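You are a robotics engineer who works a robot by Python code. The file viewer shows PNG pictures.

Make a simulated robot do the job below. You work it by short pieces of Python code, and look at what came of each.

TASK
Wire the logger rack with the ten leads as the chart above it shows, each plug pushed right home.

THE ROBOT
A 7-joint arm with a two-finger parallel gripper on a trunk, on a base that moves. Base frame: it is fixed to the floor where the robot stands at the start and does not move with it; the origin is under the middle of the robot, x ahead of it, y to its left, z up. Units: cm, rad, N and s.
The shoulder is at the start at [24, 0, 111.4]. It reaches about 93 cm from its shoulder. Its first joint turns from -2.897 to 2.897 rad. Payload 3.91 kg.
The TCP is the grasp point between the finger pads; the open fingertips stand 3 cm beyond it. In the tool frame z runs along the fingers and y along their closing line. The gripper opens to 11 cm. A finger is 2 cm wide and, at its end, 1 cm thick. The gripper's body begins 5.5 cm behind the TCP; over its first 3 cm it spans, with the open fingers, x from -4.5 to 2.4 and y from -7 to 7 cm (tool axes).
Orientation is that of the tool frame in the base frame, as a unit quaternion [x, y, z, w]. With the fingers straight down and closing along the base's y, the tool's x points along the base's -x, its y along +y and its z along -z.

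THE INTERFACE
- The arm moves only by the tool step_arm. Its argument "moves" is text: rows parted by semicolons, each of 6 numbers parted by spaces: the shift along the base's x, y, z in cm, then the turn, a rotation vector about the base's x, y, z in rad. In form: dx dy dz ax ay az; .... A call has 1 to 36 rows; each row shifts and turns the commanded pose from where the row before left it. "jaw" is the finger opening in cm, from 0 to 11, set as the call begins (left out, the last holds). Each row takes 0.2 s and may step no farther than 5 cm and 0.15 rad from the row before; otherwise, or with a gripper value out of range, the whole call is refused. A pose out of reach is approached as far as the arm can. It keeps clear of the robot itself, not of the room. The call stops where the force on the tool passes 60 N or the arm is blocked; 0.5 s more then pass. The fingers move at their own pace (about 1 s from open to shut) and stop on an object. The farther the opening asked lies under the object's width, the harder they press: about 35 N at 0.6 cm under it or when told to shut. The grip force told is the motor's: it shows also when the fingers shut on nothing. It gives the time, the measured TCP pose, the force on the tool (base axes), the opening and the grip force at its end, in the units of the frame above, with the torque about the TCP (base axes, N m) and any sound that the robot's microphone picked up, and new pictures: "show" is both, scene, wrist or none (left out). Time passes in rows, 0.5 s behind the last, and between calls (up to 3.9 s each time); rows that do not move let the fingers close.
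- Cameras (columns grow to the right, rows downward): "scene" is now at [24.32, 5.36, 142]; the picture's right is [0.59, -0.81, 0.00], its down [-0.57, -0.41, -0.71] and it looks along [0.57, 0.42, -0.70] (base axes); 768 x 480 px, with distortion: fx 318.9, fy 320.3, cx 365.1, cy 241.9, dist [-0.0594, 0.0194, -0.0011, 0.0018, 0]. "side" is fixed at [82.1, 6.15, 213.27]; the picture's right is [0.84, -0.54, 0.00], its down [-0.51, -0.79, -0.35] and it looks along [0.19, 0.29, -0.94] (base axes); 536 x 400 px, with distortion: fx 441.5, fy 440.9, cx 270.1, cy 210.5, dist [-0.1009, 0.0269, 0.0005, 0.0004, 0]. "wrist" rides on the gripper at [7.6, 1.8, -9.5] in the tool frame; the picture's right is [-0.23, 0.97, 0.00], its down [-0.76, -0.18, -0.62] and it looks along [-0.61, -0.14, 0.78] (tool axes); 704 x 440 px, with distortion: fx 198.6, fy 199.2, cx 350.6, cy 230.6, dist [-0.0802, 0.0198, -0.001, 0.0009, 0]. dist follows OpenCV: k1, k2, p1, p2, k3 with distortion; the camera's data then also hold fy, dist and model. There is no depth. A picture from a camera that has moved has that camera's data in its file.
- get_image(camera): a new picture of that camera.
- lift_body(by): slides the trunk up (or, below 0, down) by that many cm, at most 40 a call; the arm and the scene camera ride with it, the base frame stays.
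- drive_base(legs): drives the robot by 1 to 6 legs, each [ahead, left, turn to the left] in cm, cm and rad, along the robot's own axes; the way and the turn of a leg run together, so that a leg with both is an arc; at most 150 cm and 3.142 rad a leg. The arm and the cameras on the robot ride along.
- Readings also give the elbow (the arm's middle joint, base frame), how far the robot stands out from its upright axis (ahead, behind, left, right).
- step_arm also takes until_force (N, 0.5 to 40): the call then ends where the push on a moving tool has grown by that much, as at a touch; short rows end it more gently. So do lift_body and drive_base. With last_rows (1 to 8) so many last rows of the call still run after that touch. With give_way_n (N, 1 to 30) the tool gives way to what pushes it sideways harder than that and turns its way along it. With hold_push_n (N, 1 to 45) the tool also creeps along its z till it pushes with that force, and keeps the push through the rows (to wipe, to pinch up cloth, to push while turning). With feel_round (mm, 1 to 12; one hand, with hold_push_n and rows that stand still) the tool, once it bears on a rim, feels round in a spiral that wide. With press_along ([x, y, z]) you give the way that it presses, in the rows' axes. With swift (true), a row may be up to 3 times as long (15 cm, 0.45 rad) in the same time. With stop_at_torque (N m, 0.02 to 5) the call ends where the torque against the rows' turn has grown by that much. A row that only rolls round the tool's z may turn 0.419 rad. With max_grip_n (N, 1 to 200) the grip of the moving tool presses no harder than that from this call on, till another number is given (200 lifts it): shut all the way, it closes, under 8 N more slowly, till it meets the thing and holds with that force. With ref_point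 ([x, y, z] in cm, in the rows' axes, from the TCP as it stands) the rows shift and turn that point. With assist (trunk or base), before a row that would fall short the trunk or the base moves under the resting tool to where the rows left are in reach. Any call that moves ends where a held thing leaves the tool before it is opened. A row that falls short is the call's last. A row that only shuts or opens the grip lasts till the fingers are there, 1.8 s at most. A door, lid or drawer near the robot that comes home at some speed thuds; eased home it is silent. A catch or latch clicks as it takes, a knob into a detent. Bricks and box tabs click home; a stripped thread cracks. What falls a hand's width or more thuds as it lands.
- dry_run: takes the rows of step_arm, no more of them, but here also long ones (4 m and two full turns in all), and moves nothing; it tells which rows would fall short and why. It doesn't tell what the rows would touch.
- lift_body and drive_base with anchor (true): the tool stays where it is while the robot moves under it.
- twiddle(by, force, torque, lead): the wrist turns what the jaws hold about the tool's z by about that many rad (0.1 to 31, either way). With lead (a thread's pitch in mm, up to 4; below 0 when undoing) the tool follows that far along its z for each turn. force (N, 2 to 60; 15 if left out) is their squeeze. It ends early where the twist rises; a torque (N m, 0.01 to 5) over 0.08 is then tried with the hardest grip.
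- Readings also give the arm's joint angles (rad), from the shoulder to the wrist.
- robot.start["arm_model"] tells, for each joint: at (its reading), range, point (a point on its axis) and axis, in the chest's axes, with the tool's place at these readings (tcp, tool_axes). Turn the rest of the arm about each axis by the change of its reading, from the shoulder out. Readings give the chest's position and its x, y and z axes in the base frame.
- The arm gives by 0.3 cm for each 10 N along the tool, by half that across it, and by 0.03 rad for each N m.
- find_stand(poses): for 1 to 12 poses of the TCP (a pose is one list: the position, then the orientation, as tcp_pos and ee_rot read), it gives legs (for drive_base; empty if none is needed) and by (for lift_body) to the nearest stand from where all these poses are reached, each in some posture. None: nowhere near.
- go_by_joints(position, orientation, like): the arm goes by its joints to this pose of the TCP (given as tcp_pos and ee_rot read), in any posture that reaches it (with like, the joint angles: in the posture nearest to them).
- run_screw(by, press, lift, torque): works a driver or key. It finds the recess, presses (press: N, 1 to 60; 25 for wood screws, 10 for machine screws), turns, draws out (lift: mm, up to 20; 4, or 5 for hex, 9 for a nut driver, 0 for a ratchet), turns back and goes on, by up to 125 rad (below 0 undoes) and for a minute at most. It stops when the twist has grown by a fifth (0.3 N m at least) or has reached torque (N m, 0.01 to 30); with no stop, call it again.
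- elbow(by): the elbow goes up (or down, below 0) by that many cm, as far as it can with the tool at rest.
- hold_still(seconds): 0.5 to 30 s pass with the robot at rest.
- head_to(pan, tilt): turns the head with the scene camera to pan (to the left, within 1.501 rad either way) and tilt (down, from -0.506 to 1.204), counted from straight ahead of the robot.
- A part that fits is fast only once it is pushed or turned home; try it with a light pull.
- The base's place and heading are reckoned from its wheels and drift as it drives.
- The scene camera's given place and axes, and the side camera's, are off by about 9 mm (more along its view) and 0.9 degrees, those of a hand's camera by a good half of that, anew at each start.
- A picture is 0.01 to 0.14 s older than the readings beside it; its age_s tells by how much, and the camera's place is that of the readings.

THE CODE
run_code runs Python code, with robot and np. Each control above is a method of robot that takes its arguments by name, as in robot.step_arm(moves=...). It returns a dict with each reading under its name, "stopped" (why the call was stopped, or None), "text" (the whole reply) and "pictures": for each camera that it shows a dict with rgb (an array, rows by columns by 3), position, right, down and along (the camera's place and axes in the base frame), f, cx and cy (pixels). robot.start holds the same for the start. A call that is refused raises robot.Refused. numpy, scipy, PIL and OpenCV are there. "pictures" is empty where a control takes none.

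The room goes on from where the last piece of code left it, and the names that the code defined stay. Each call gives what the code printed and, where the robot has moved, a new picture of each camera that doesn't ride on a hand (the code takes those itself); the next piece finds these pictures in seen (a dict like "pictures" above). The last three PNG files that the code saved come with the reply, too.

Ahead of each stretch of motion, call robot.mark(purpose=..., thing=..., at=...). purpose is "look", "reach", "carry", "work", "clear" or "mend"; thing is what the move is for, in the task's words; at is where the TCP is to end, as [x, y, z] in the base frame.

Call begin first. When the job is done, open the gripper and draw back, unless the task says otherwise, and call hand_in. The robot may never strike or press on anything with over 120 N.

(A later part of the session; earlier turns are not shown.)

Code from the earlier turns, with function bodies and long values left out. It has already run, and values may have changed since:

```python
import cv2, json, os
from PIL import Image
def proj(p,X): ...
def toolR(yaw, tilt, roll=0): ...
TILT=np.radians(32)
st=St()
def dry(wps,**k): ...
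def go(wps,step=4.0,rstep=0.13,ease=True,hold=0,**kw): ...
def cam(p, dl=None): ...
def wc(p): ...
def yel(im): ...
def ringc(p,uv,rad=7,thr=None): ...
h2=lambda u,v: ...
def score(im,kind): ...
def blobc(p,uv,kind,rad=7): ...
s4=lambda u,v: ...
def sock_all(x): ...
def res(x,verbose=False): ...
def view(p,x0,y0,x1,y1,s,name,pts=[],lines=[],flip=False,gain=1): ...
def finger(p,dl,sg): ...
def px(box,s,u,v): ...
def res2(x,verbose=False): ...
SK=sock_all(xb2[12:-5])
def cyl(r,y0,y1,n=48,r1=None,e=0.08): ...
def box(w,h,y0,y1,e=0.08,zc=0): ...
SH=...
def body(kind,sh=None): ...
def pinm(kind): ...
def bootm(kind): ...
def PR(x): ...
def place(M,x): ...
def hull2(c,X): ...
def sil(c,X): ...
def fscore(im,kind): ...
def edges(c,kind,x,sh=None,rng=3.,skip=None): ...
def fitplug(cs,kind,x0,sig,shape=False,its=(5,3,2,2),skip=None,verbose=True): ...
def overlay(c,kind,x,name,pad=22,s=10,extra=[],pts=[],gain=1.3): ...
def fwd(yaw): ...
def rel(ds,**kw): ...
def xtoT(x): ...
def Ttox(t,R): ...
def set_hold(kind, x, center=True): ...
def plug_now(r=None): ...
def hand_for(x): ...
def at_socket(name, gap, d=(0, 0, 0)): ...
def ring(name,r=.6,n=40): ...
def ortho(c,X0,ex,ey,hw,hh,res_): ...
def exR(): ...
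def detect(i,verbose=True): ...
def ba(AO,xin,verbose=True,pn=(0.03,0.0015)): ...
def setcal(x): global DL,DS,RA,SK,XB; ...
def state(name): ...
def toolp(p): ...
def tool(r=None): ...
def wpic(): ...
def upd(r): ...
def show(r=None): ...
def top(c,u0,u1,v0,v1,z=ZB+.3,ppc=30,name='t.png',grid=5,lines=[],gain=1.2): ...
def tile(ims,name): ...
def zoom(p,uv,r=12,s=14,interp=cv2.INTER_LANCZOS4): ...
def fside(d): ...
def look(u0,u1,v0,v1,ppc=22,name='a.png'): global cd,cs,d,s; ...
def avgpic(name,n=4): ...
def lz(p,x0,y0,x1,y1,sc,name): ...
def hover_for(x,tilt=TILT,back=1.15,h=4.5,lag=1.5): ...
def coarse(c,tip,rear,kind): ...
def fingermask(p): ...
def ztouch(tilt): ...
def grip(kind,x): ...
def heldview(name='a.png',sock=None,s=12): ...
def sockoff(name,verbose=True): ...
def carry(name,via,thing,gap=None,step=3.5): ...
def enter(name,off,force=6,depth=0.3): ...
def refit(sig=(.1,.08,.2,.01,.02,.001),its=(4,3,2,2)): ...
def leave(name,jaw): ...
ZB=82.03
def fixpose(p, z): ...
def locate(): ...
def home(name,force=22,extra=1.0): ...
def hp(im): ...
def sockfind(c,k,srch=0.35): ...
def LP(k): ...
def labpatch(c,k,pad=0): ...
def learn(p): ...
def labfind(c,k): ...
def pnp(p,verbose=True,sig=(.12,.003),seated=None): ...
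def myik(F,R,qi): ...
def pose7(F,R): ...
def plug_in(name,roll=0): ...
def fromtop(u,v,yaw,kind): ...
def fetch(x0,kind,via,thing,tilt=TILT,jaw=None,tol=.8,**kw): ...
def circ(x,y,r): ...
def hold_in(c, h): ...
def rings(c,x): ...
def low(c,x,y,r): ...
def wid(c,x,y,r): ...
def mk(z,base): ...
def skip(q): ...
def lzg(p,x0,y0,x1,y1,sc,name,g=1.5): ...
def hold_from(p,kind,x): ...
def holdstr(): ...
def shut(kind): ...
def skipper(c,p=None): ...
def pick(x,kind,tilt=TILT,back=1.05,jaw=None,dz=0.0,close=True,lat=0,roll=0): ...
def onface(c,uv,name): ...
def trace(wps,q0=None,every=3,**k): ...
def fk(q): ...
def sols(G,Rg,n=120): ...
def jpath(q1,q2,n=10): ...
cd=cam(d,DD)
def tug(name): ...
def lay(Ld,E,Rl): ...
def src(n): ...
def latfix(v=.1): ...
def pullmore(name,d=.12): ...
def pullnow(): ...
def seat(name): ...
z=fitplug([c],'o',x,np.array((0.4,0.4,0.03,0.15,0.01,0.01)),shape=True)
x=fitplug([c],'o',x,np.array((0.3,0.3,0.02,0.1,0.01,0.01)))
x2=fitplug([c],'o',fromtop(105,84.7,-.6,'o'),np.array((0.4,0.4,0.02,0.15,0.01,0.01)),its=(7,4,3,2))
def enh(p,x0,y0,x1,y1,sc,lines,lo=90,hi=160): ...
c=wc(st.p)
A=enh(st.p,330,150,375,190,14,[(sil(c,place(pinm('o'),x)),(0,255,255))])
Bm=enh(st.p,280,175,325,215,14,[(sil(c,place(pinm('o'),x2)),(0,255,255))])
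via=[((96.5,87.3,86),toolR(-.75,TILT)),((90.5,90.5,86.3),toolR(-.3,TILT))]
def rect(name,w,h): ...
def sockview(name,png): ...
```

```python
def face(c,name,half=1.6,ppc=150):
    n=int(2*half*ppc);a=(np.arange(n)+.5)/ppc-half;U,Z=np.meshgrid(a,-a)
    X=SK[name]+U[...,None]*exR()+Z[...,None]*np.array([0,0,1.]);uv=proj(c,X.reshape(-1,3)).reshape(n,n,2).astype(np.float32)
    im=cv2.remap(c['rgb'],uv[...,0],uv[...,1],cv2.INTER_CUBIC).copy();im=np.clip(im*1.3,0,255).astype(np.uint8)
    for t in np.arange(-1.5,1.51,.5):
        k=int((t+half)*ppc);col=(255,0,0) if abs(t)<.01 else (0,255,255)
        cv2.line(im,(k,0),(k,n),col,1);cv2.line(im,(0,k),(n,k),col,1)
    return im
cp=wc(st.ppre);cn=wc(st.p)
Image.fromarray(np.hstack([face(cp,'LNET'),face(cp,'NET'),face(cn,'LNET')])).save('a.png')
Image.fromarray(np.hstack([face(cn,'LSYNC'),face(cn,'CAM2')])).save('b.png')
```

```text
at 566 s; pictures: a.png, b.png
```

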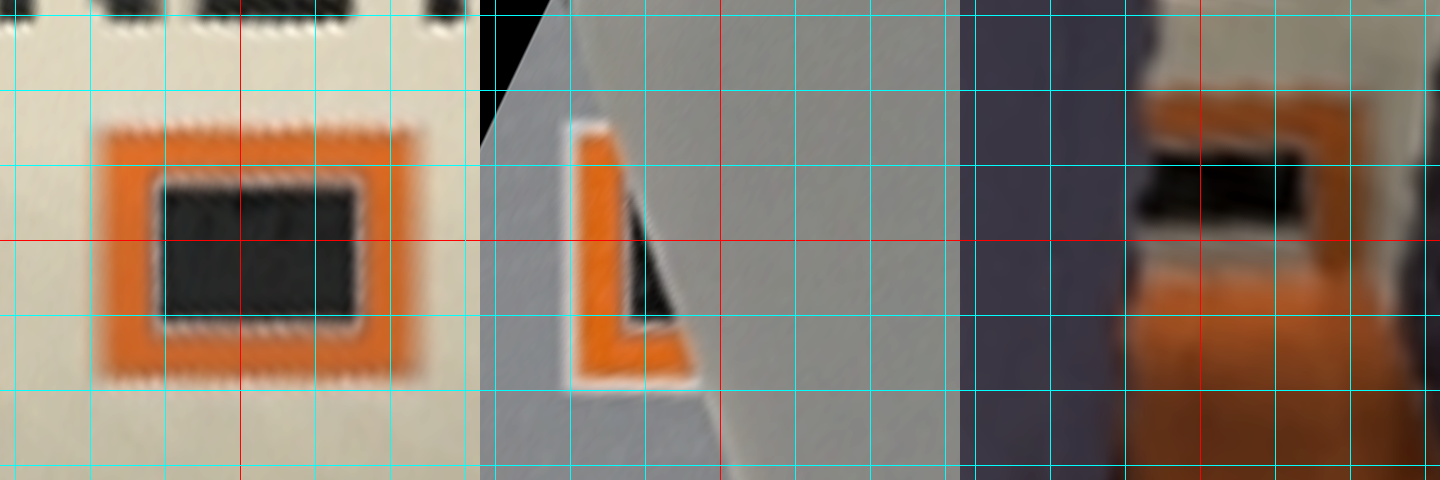

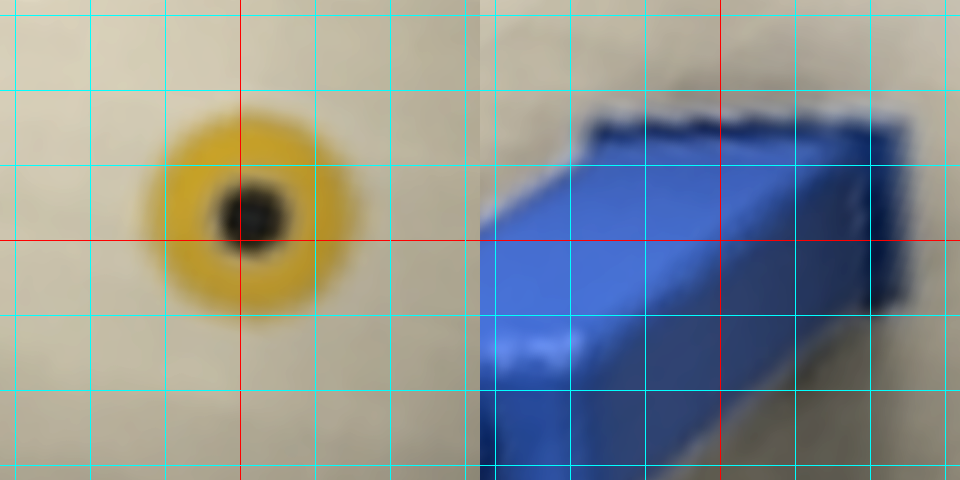

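```python
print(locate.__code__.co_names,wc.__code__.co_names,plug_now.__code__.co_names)
print(st.W)
locate();print(st.W);state('LNET')
cn=wc(st.p)
Image.fromarray(np.hstack([face(cn,'LNET'),face(cn,'LSYNC'),face(cn,'SYNC')])).save('a.png')
lzg(st.p,0,0,704,440,2,'b.png',1.1)
```

```text
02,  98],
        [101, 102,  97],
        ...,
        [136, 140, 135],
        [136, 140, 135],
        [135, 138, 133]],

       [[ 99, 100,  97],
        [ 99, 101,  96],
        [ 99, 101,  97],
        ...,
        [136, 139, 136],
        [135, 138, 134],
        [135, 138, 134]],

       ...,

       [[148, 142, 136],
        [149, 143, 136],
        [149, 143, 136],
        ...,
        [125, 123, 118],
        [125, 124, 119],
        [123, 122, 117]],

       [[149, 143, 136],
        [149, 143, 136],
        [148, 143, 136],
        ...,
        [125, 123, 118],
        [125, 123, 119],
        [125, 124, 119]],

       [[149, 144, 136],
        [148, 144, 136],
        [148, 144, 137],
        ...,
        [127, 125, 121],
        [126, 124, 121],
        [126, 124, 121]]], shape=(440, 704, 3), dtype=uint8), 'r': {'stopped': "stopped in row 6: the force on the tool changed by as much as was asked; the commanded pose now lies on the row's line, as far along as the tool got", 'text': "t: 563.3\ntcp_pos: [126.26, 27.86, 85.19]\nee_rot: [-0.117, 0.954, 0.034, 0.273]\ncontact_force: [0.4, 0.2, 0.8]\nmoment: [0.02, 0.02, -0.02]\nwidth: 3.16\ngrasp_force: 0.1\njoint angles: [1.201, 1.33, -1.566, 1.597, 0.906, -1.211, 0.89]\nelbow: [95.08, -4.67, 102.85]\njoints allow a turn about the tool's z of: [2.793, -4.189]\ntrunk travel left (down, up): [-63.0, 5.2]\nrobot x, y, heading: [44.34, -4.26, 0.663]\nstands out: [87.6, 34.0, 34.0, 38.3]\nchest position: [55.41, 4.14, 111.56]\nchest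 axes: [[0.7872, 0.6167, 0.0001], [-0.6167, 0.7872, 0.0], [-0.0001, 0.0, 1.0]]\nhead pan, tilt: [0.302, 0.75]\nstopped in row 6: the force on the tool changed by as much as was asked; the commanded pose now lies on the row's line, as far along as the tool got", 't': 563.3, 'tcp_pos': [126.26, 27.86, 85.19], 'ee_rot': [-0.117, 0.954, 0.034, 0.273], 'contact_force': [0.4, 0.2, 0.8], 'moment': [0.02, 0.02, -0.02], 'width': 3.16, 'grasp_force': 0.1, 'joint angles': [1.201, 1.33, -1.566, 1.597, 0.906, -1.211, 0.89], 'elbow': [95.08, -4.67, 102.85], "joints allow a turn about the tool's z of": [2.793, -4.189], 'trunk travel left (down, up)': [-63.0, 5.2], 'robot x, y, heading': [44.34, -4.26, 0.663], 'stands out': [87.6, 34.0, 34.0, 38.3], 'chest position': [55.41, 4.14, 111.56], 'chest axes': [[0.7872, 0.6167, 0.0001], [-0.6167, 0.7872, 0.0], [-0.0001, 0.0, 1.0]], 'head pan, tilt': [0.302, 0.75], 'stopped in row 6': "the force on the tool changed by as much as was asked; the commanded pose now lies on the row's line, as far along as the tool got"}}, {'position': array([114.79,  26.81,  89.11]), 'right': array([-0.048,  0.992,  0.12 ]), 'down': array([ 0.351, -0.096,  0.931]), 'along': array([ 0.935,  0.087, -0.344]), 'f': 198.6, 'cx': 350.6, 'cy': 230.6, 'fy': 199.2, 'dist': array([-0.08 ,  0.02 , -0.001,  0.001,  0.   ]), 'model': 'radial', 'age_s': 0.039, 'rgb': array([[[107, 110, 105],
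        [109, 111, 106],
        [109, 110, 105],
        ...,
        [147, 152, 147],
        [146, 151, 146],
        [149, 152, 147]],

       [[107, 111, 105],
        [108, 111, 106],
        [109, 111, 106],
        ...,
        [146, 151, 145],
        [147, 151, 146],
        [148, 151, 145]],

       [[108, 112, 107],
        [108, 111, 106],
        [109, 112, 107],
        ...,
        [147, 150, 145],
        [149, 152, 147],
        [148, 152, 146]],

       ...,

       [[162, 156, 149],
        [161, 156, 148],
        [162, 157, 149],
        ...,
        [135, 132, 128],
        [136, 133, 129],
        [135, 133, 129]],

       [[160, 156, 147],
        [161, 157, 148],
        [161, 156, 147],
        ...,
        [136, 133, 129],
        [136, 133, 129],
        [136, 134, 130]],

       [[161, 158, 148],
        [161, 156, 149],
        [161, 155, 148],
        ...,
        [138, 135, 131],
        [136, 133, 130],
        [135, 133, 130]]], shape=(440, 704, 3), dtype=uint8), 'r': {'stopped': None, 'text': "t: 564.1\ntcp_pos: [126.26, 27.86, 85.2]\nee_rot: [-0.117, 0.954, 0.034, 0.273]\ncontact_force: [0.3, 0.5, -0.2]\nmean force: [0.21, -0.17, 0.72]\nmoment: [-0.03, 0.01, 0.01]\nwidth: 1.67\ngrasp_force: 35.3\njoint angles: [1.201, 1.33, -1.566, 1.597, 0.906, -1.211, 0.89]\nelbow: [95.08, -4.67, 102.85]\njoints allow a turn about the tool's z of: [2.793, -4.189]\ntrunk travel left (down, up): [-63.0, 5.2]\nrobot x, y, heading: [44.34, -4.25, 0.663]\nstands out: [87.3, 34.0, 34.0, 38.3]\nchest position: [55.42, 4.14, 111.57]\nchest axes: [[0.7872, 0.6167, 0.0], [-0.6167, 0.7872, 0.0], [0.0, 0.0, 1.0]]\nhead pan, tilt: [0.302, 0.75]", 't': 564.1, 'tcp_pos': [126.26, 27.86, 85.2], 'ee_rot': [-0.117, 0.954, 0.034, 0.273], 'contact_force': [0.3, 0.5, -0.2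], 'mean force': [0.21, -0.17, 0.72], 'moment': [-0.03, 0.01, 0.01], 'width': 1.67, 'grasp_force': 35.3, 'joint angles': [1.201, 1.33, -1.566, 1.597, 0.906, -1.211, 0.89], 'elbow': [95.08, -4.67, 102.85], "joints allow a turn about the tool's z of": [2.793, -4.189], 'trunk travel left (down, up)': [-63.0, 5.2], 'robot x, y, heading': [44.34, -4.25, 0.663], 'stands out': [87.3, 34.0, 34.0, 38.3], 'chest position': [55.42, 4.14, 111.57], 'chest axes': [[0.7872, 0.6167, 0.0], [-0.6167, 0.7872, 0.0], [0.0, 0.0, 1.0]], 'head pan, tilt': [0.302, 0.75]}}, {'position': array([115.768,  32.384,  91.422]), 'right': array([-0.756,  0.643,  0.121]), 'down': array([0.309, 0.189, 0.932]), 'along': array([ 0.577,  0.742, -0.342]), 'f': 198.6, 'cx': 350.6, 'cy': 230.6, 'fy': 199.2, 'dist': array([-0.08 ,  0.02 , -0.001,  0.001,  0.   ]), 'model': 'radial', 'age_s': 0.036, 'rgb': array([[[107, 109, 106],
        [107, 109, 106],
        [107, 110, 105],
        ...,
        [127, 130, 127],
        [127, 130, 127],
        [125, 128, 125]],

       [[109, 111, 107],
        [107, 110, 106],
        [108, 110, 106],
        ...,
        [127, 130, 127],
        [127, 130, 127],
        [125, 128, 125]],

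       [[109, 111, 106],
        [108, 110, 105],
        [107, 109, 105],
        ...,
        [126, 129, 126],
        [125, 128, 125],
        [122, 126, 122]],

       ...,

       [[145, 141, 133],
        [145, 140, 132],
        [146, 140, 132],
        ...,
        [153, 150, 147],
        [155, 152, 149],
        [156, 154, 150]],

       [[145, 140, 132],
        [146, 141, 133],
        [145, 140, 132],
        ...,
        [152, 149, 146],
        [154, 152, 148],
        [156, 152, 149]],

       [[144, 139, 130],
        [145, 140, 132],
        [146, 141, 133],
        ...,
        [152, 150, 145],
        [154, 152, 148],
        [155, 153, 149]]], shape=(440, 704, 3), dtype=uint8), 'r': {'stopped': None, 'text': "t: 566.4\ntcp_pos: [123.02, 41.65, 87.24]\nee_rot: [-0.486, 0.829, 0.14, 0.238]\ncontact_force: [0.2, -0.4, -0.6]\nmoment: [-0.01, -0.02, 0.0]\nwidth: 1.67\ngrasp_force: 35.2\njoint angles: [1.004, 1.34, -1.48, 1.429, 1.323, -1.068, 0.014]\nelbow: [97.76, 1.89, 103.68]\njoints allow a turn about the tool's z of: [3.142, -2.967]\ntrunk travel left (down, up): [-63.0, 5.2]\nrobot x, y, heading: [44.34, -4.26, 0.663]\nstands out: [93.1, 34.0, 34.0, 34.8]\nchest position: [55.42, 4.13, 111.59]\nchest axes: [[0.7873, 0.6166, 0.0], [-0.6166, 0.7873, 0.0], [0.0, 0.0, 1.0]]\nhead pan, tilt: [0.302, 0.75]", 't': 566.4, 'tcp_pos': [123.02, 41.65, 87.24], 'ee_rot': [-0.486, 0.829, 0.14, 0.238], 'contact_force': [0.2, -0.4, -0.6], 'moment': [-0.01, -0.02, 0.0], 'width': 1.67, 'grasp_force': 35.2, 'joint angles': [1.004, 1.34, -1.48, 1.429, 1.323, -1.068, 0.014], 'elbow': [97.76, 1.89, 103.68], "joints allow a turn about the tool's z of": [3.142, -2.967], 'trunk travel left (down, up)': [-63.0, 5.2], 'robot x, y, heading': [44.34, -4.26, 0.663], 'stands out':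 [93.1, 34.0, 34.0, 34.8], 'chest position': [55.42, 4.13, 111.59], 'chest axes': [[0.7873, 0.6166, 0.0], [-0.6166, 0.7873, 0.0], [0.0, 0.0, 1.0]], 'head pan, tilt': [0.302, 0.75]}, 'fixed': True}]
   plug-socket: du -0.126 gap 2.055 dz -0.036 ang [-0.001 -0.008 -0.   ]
at 566 s; pictures: a.png, b.png
```

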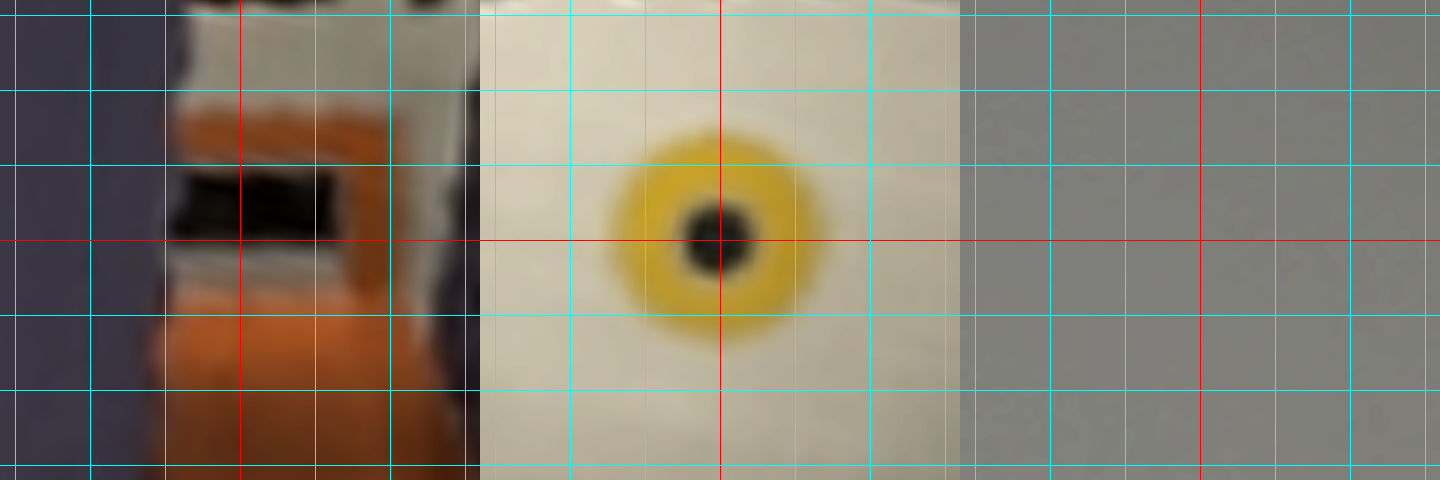

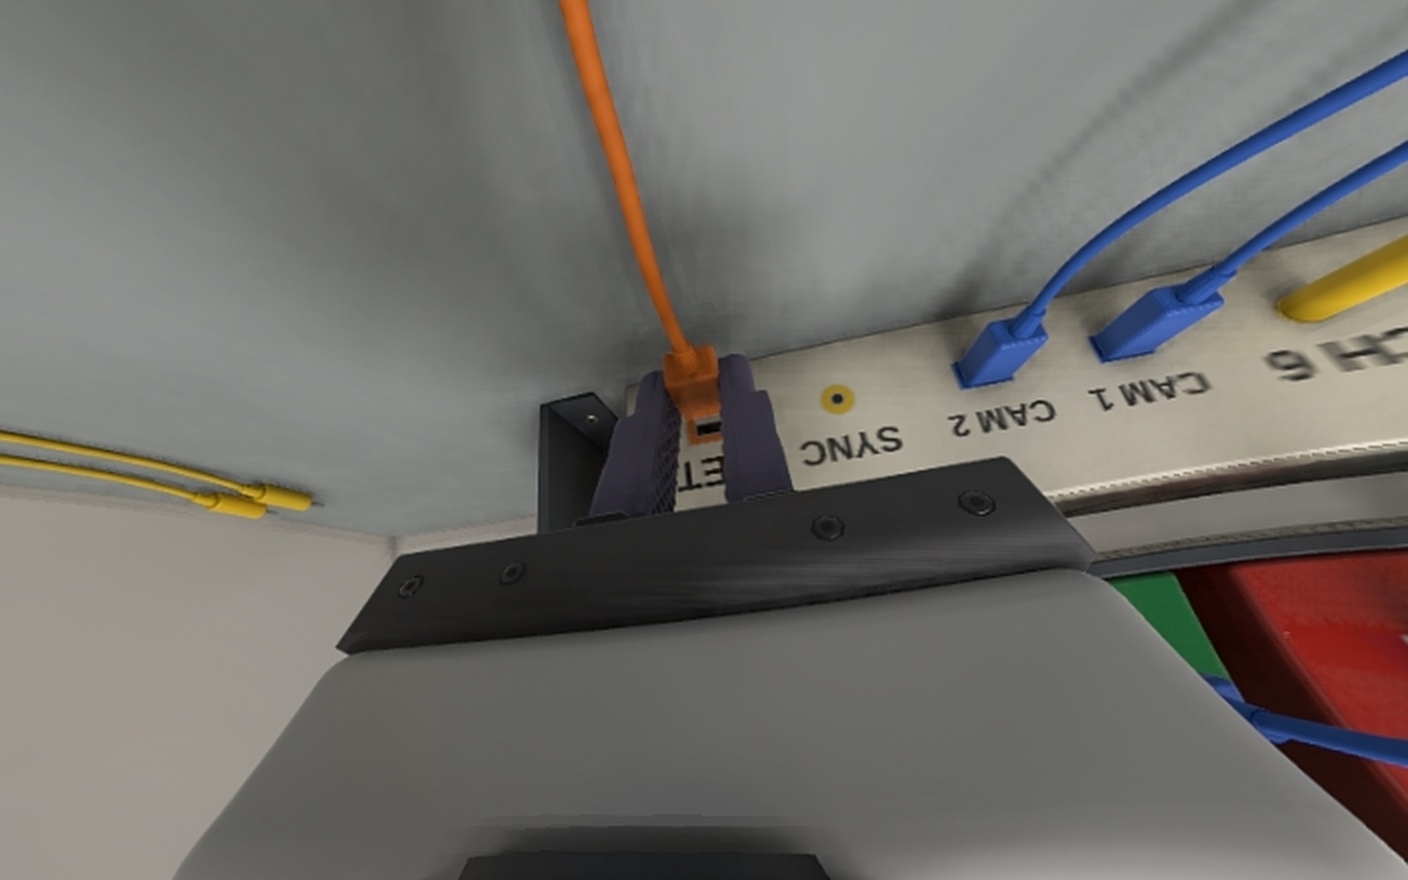

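```python
seat('LNET');heldview('a.png','LNET')
```

```text
plug-socket: du -0.126 gap 2.055 dz -0.036 ang [-0.001 -0.008 -0.   ]
#237 F [86.83 98.65 84.79] ytr [ 0.004  0.567 -0.001] f [ 0.  -0.2  0.6] w 1.67 g 34.6 q [ 0.99  1.35 -1.49  1.41  1.33 -1.05  0.01] ez 104 
   pnp cam1* cam2* LSYNC lsync* [-0.03 -0.08  0.03] sd [0.02 0.06 0.03] res 0.12
   plug-socket: du 0.059 gap 1.583 dz -0.006 ang [-0.002 -0.001 -0.001]
#238 F [86.84 99.6  84.79] ytr [ 0.007  0.564 -0.   ] f [ 1.3  1.1 -0.2] w 1.67 g 35.1 q [ 0.96  1.35 -1.48  1.38  1.33 -1.05 -0.  ] ez 104 ['stopped in row 9: the force on the tool changed by as much a']
   pnp cam1* cam2* LSYNC lsync* [-0.12 -0.02  0.04] sd [0.02 0.05 0.03] res 0.15
   plug-socket: du -0.015 gap 0.579 dz 0.006 ang [ 0.    -0.003 -0.001]
   plug-socket: du -0.015 gap 0.579 dz 0.006 ang [ 0.    -0.003 -0.001]
#239 F [ 86.86 100.18  84.92] ytr [0.011 0.557 0.003] f [-0.5 -4.3  2.2] w 1.67 g 34.9 q [ 0.94  1.34 -1.46  1.34  1.34 -1.07 -0.02] ez 104 ['heard: snap', 'stopped in row 10: the force on the tool changed by as much ']
#240 F [ 86.71 100.07  84.82] ytr [0.012 0.568 0.004] f [0.8 2.8 0.4] w 1.67 g 34.8 q [ 0.95  1.34 -1.46  1.36  1.33 -1.05 -0.02] ez 104 
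   pnp cam1* cam2* LSYNC lsync* [ 0.01  0.01 -0.  ] sd [0.02 0.05 0.03] res 0.18
   plug-socket: du -0.006 gap 0.071 dz -0.005 ang [0.005 0.001 0.002]
    LNET ['heard: snap'] pull 2.8 gap 0.07
LNET seated
at 573 s; pictures: scene, side, a.png
```

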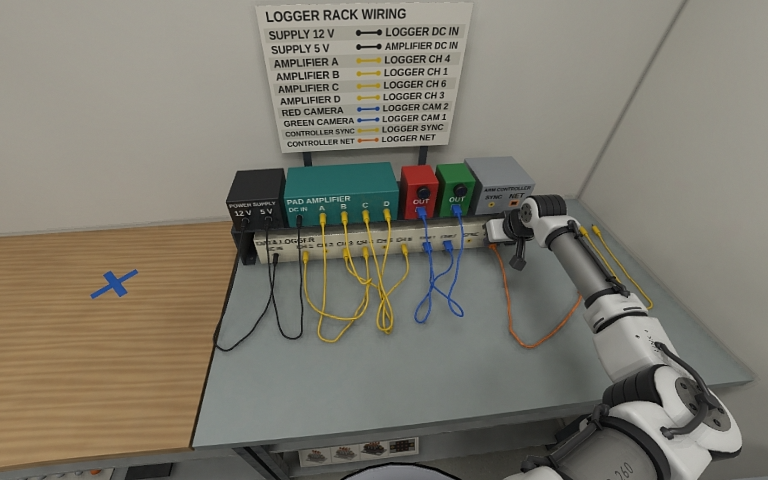

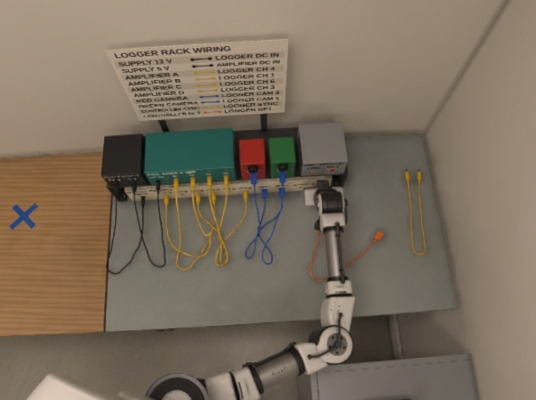

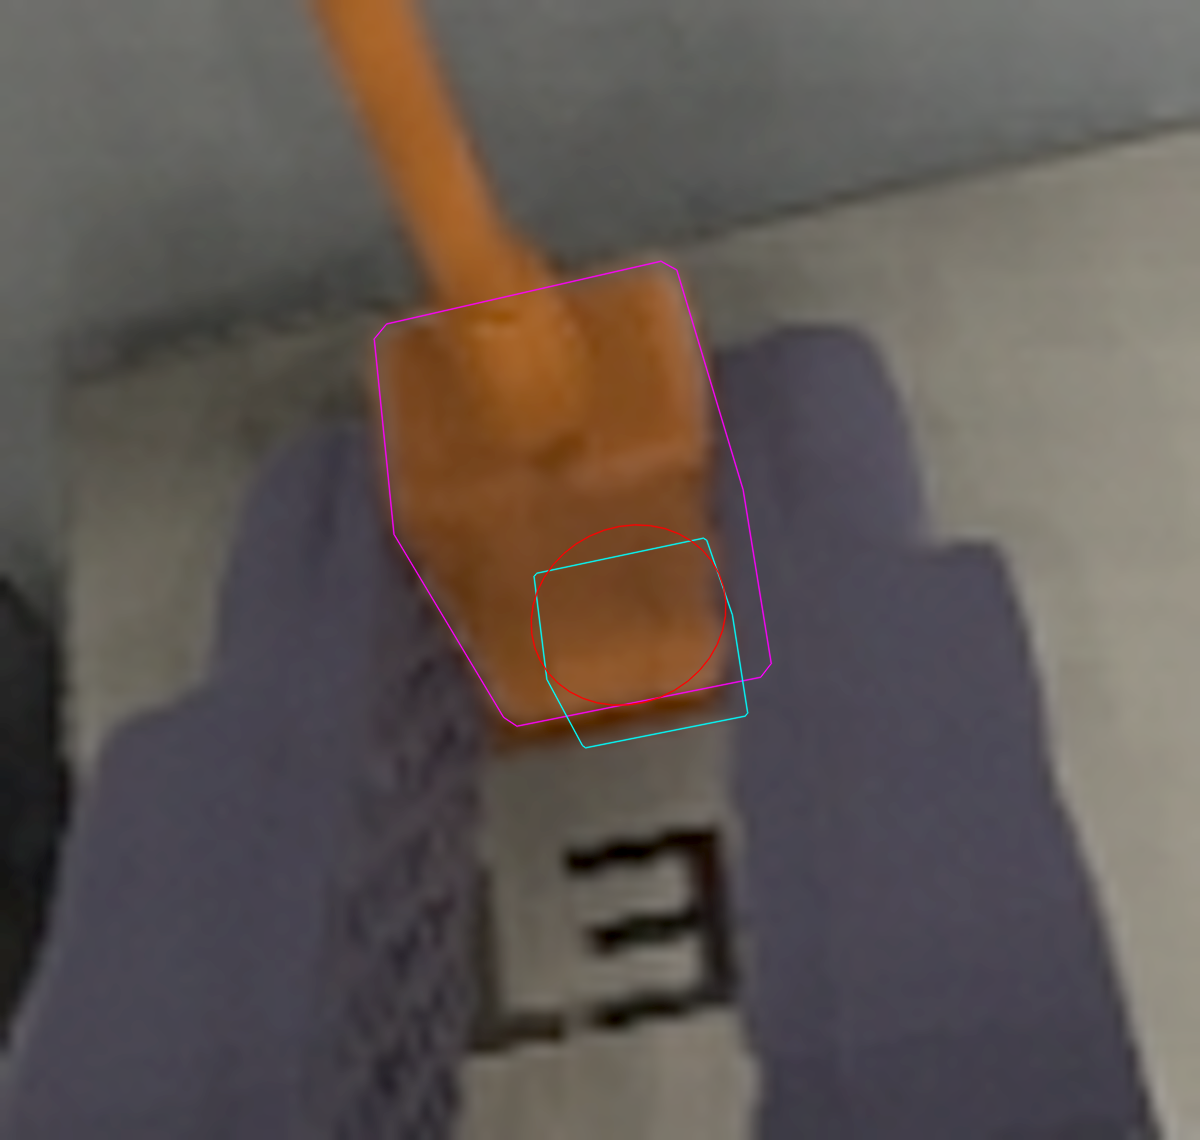

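```python
look(76,124,58,104,22,'a.png');top(cd,76,124,58,104,ppc=22,name='c.png')
c=wc(st.p)
xs=fitplug([cd],'o',fromtop(105,84.7,-.8,'o'),np.array((0.6,0.6,0.02,0.25,0.01,0.01)),its=(3,2,2))
```

```text
fit [105.846  85.338  82.745  -0.816   0.     -0.001] n [25] med 0.26
at 573 s; pictures: a.png, c.png
```

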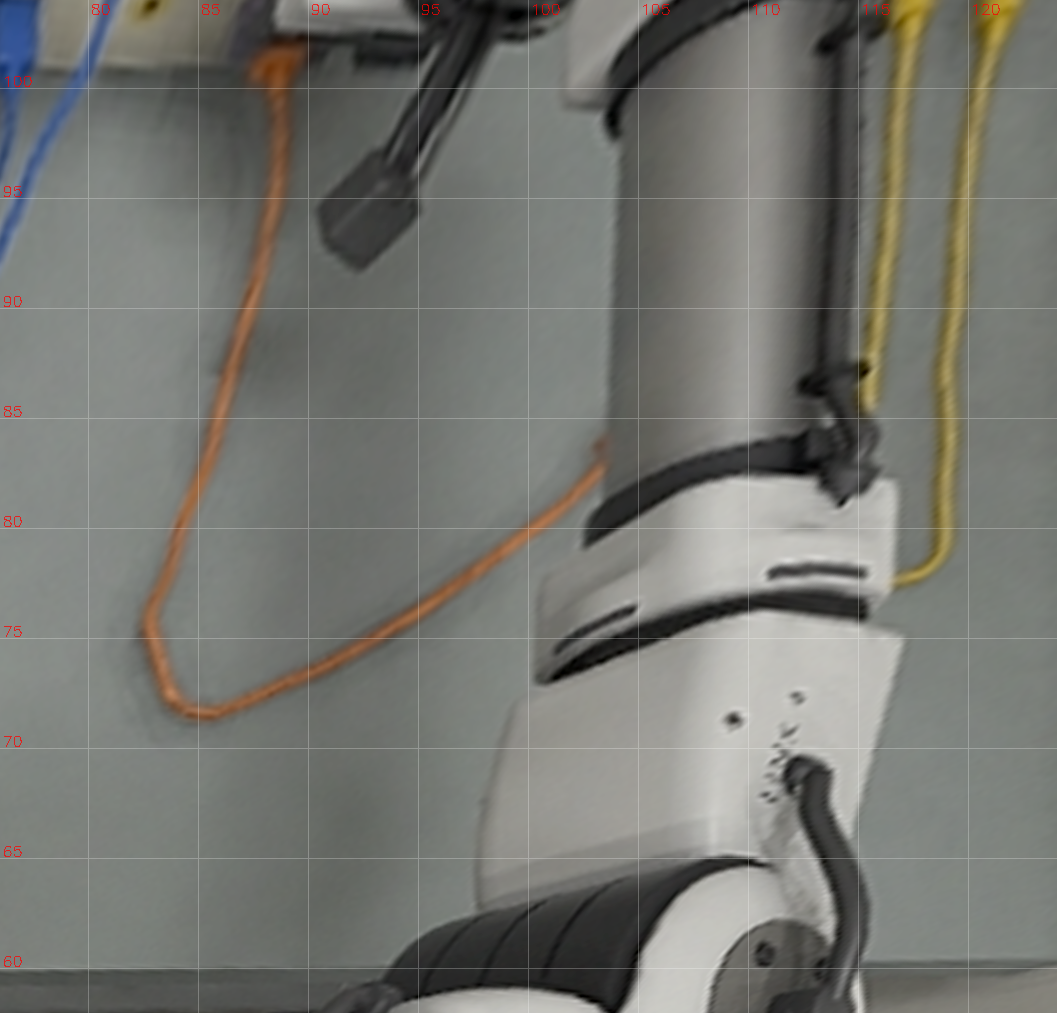

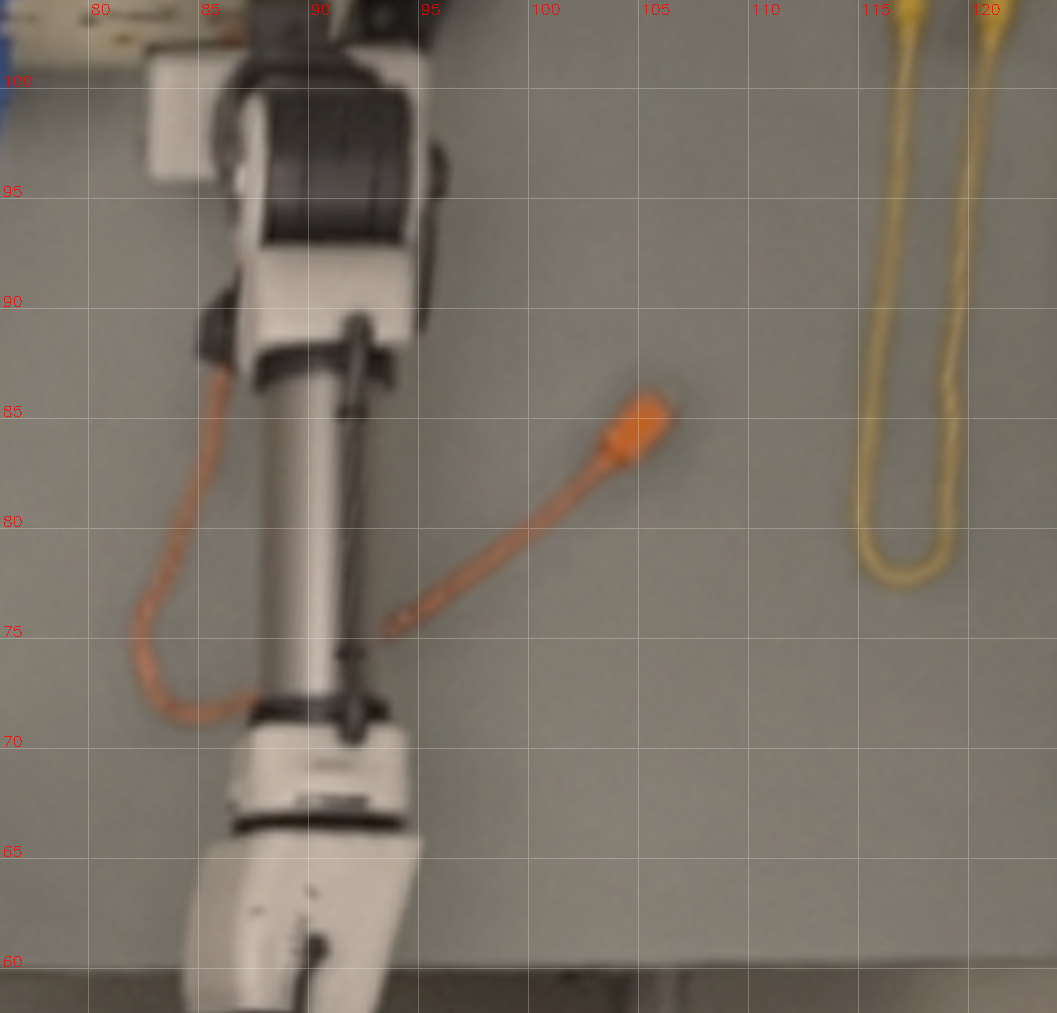

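```python
x0=fromtop(104.8,84.4,-.8,'o')
wp=leave('LNET',3.2)+[((96,87,89.5),toolR(-.5,TILT))]
x=fetch(x0,'o',wp,'orange lead, plug for CONTROLLER NET')
```

```text
#241 F [86.81 99.94 84.87] ytr [0.011 0.568 0.   ] f [0.3 1.5 0.3] w 3.18 g 0.1 q [ 0.96  1.34 -1.46  1.37  1.33 -1.06 -0.01] ez 103 
#242 F [103.83  83.59  87.03] ytr [-0.805  0.56   0.004] f [-0.2  0.9  0.1] w 3.18 g 0.1 q [ 1.28  1.38 -1.48  1.52  1.03 -1.2   0.69] ez 105 
   pnp: nothing
fit [105.591  85.199  82.743  -0.762  -0.002  -0.002] n [91] med 0.14
at 576 s; pictures: scene, side, b.png
```

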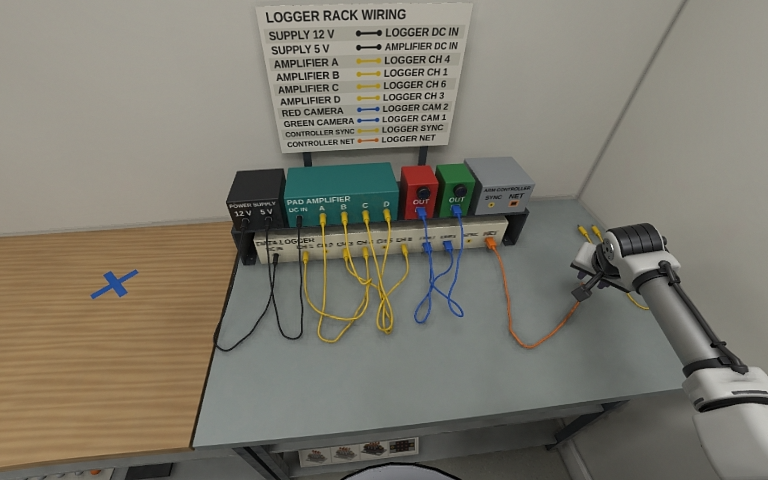

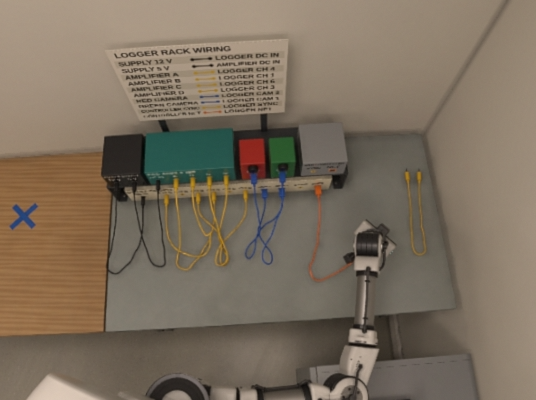

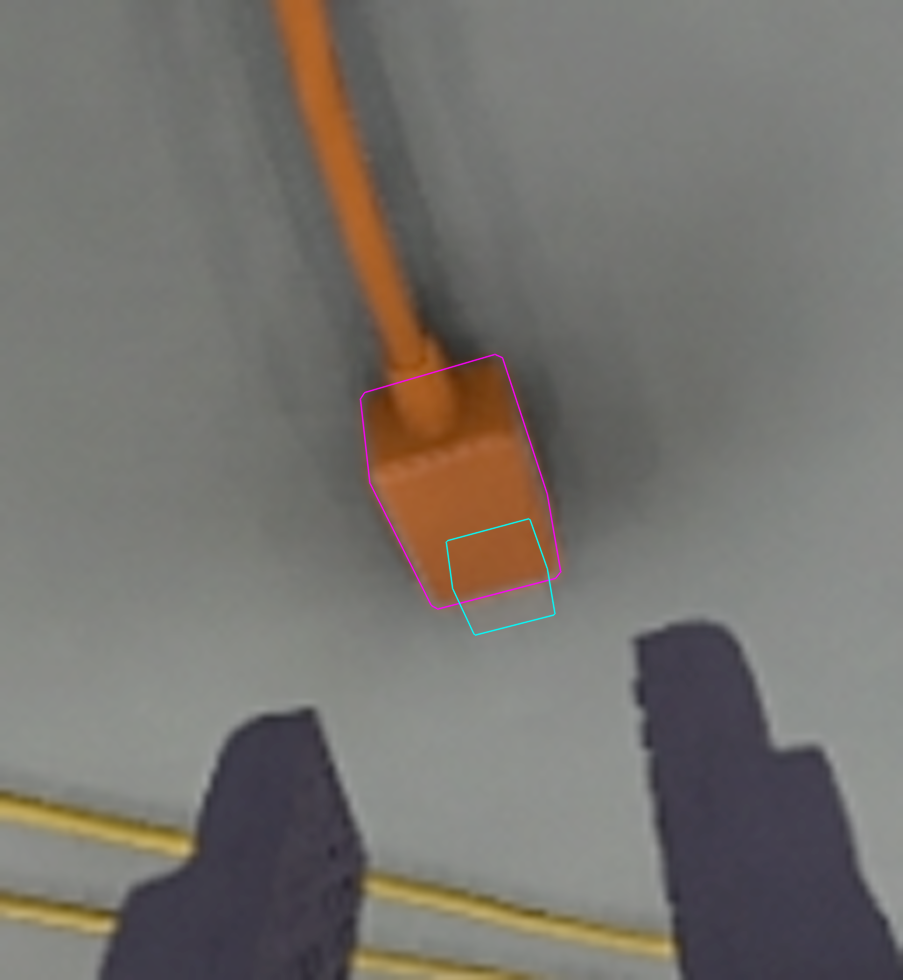

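```python
pick(x,'o',back=1.12)
assert 1.55<st.r['width']<1.85
via=[((105,85.5,90),toolR(-.65,TILT)),((100,91,96),toolR(-.3,TILT)),((92,94.5,96.6),toolR(-.05,TILT))]
carry('NET',via,'orange lead, CONTROLLER NET')
locate();refit();print(holdstr());state('NET');heldview('a.png','NET')
cn=wc(st.p);Image.fromarray(np.hstack([face(cn,'NET'),face(cn,'SYNC')])).save('b.png')
```

```text
#243 F [104.86  84.31  82.49] ytr [-0.762  0.559 -0.005] f [ 0.3 -0.4  0. ] w 3.18 g 0.1 q [ 1.25  1.32 -1.53  1.44  1.   -1.11  0.62] ez 103 ['stopped in row 6: the force on the tool changed by as much a']
fit [105.687  85.201  82.697  -0.77   -0.004  -0.004] n [99] med 0.21
#244 F [104.97  84.39  82.52] ytr [-0.764  0.559 -0.005] f [-0.5  0.2  0.4] w 1.7 g 34.8 q [ 1.25  1.32 -1.53  1.44  1.   -1.11  0.62] ez 103 
   hold [0.   1.22 0.2 ]
#245 F [89.97 97.87 96.15] ytr [0.016 0.565 0.003] f [-0.2 -0.1 -1.2] w 1.7 g 34.5 q [ 0.98  1.46 -1.32  1.35  1.45 -1.23 -0.08] ez 109 
   plug-socket: du -0.112 gap 2.077 dz -0.182 ang [0.006 0.002 0.003]
   pnp green* SYNC sync* cam1* cam2* LSYNC lnet* [-0.07 -0.04  0.06] sd [0.02 0.04 0.02] res 0.2
   refit delta [ 0.078 -0.026  0.026  0.006  0.009 -0.   ]
[0.08 1.19 0.24]
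   plug-socket: du -0.104 gap 2.140 dz -0.095 ang [0.013 0.01  0.004]
at 583 s; pictures: scene, side, a.png, b.png
```

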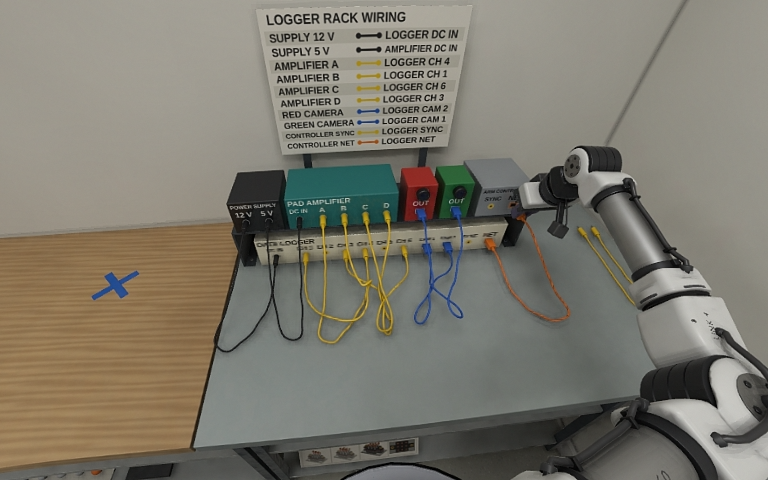

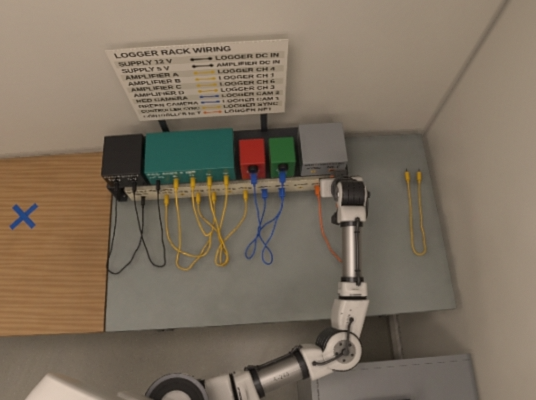

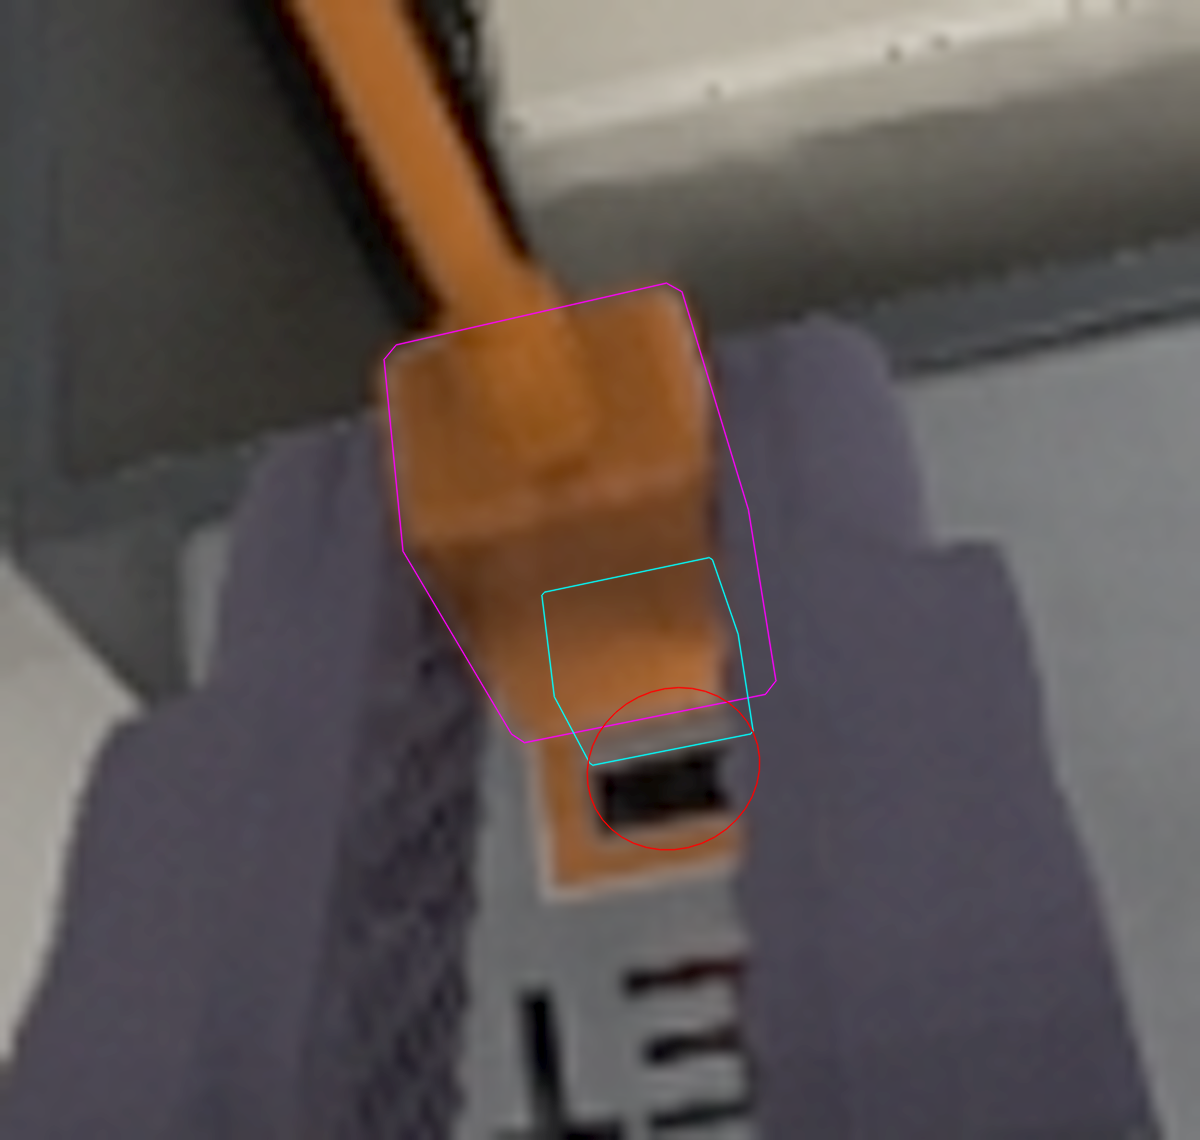

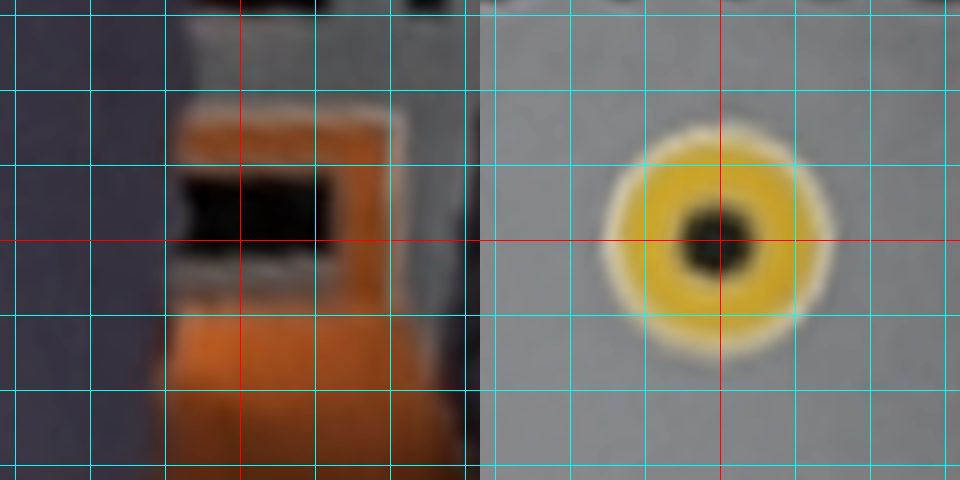

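```python
seat('NET');heldview('b.png','NET')
look(66,126,58,108,18,'a.png')
```

```text
plug-socket: du -0.104 gap 2.140 dz -0.095 ang [0.013 0.01  0.004]
#246 F [90.   98.63 96.46] ytr [ 0.002  0.551 -0.004] f [0.4 0.3 0. ] w 1.7 g 34.7 q [ 0.96  1.47 -1.32  1.32  1.44 -1.24 -0.07] ez 109 
   pnp green* SYNC sync* cam1* cam2* LSYNC lnet* [-0.03 -0.16  0.  ] sd [0.02 0.05 0.02] res 0.25
   plug-socket: du -0.021 gap 1.506 dz 0.139 ang [ 0.    -0.004 -0.003]
#247 F [90.04 99.32 96.25] ytr [ 0.003  0.546 -0.003] f [ 0.7 -1.   0.2] w 1.69 g 34.7 q [ 0.93  1.47 -1.32  1.28  1.44 -1.24 -0.08] ez 110 ['stopped in row 9: the force on the tool changed by as much a']
   pnp green* SYNC sync* cam1* cam2* LSYNC lnet* [-0.1  -0.    0.07] sd [0.02 0.04 0.02] res 0.22
   plug-socket: du -0.030 gap 0.648 dz -0.008 ang [ 0.    -0.008 -0.002]
   plug-socket: du -0.030 gap 0.648 dz -0.008 ang [ 0.    -0.008 -0.002]
#248 F [ 89.94 100.07  96.3 ] ytr [0.008 0.54  0.005] f [-1.3 -5.2  2.1] w 1.69 g 35.3 q [ 0.9   1.47 -1.31  1.24  1.44 -1.25 -0.1 ] ez 109 ['heard: snap', 'stopped in row 9: the force on the tool changed by as much a']
#249 F [ 90.12 100.08  96.35] ytr [ 0.004  0.557 -0.005] f [0.2 5.3 2.2] w 1.69 g 34.6 q [ 0.92  1.47 -1.31  1.27  1.43 -1.23 -0.09] ez 109 
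   pnp green* SYNC sync* cam1* cam2* LSYNC lnet* [-0.17 -0.22 -0.06] sd [0.02 0.04 0.02] res 0.3
   plug-socket: du -0.023 gap 0.103 dz -0.016 ang [ 0.002  0.003 -0.004]
    NET ['heard: snap'] pull 5.3 gap 0.1
NET seated
at 589 s; pictures: scene, side, b.png, a.png
```

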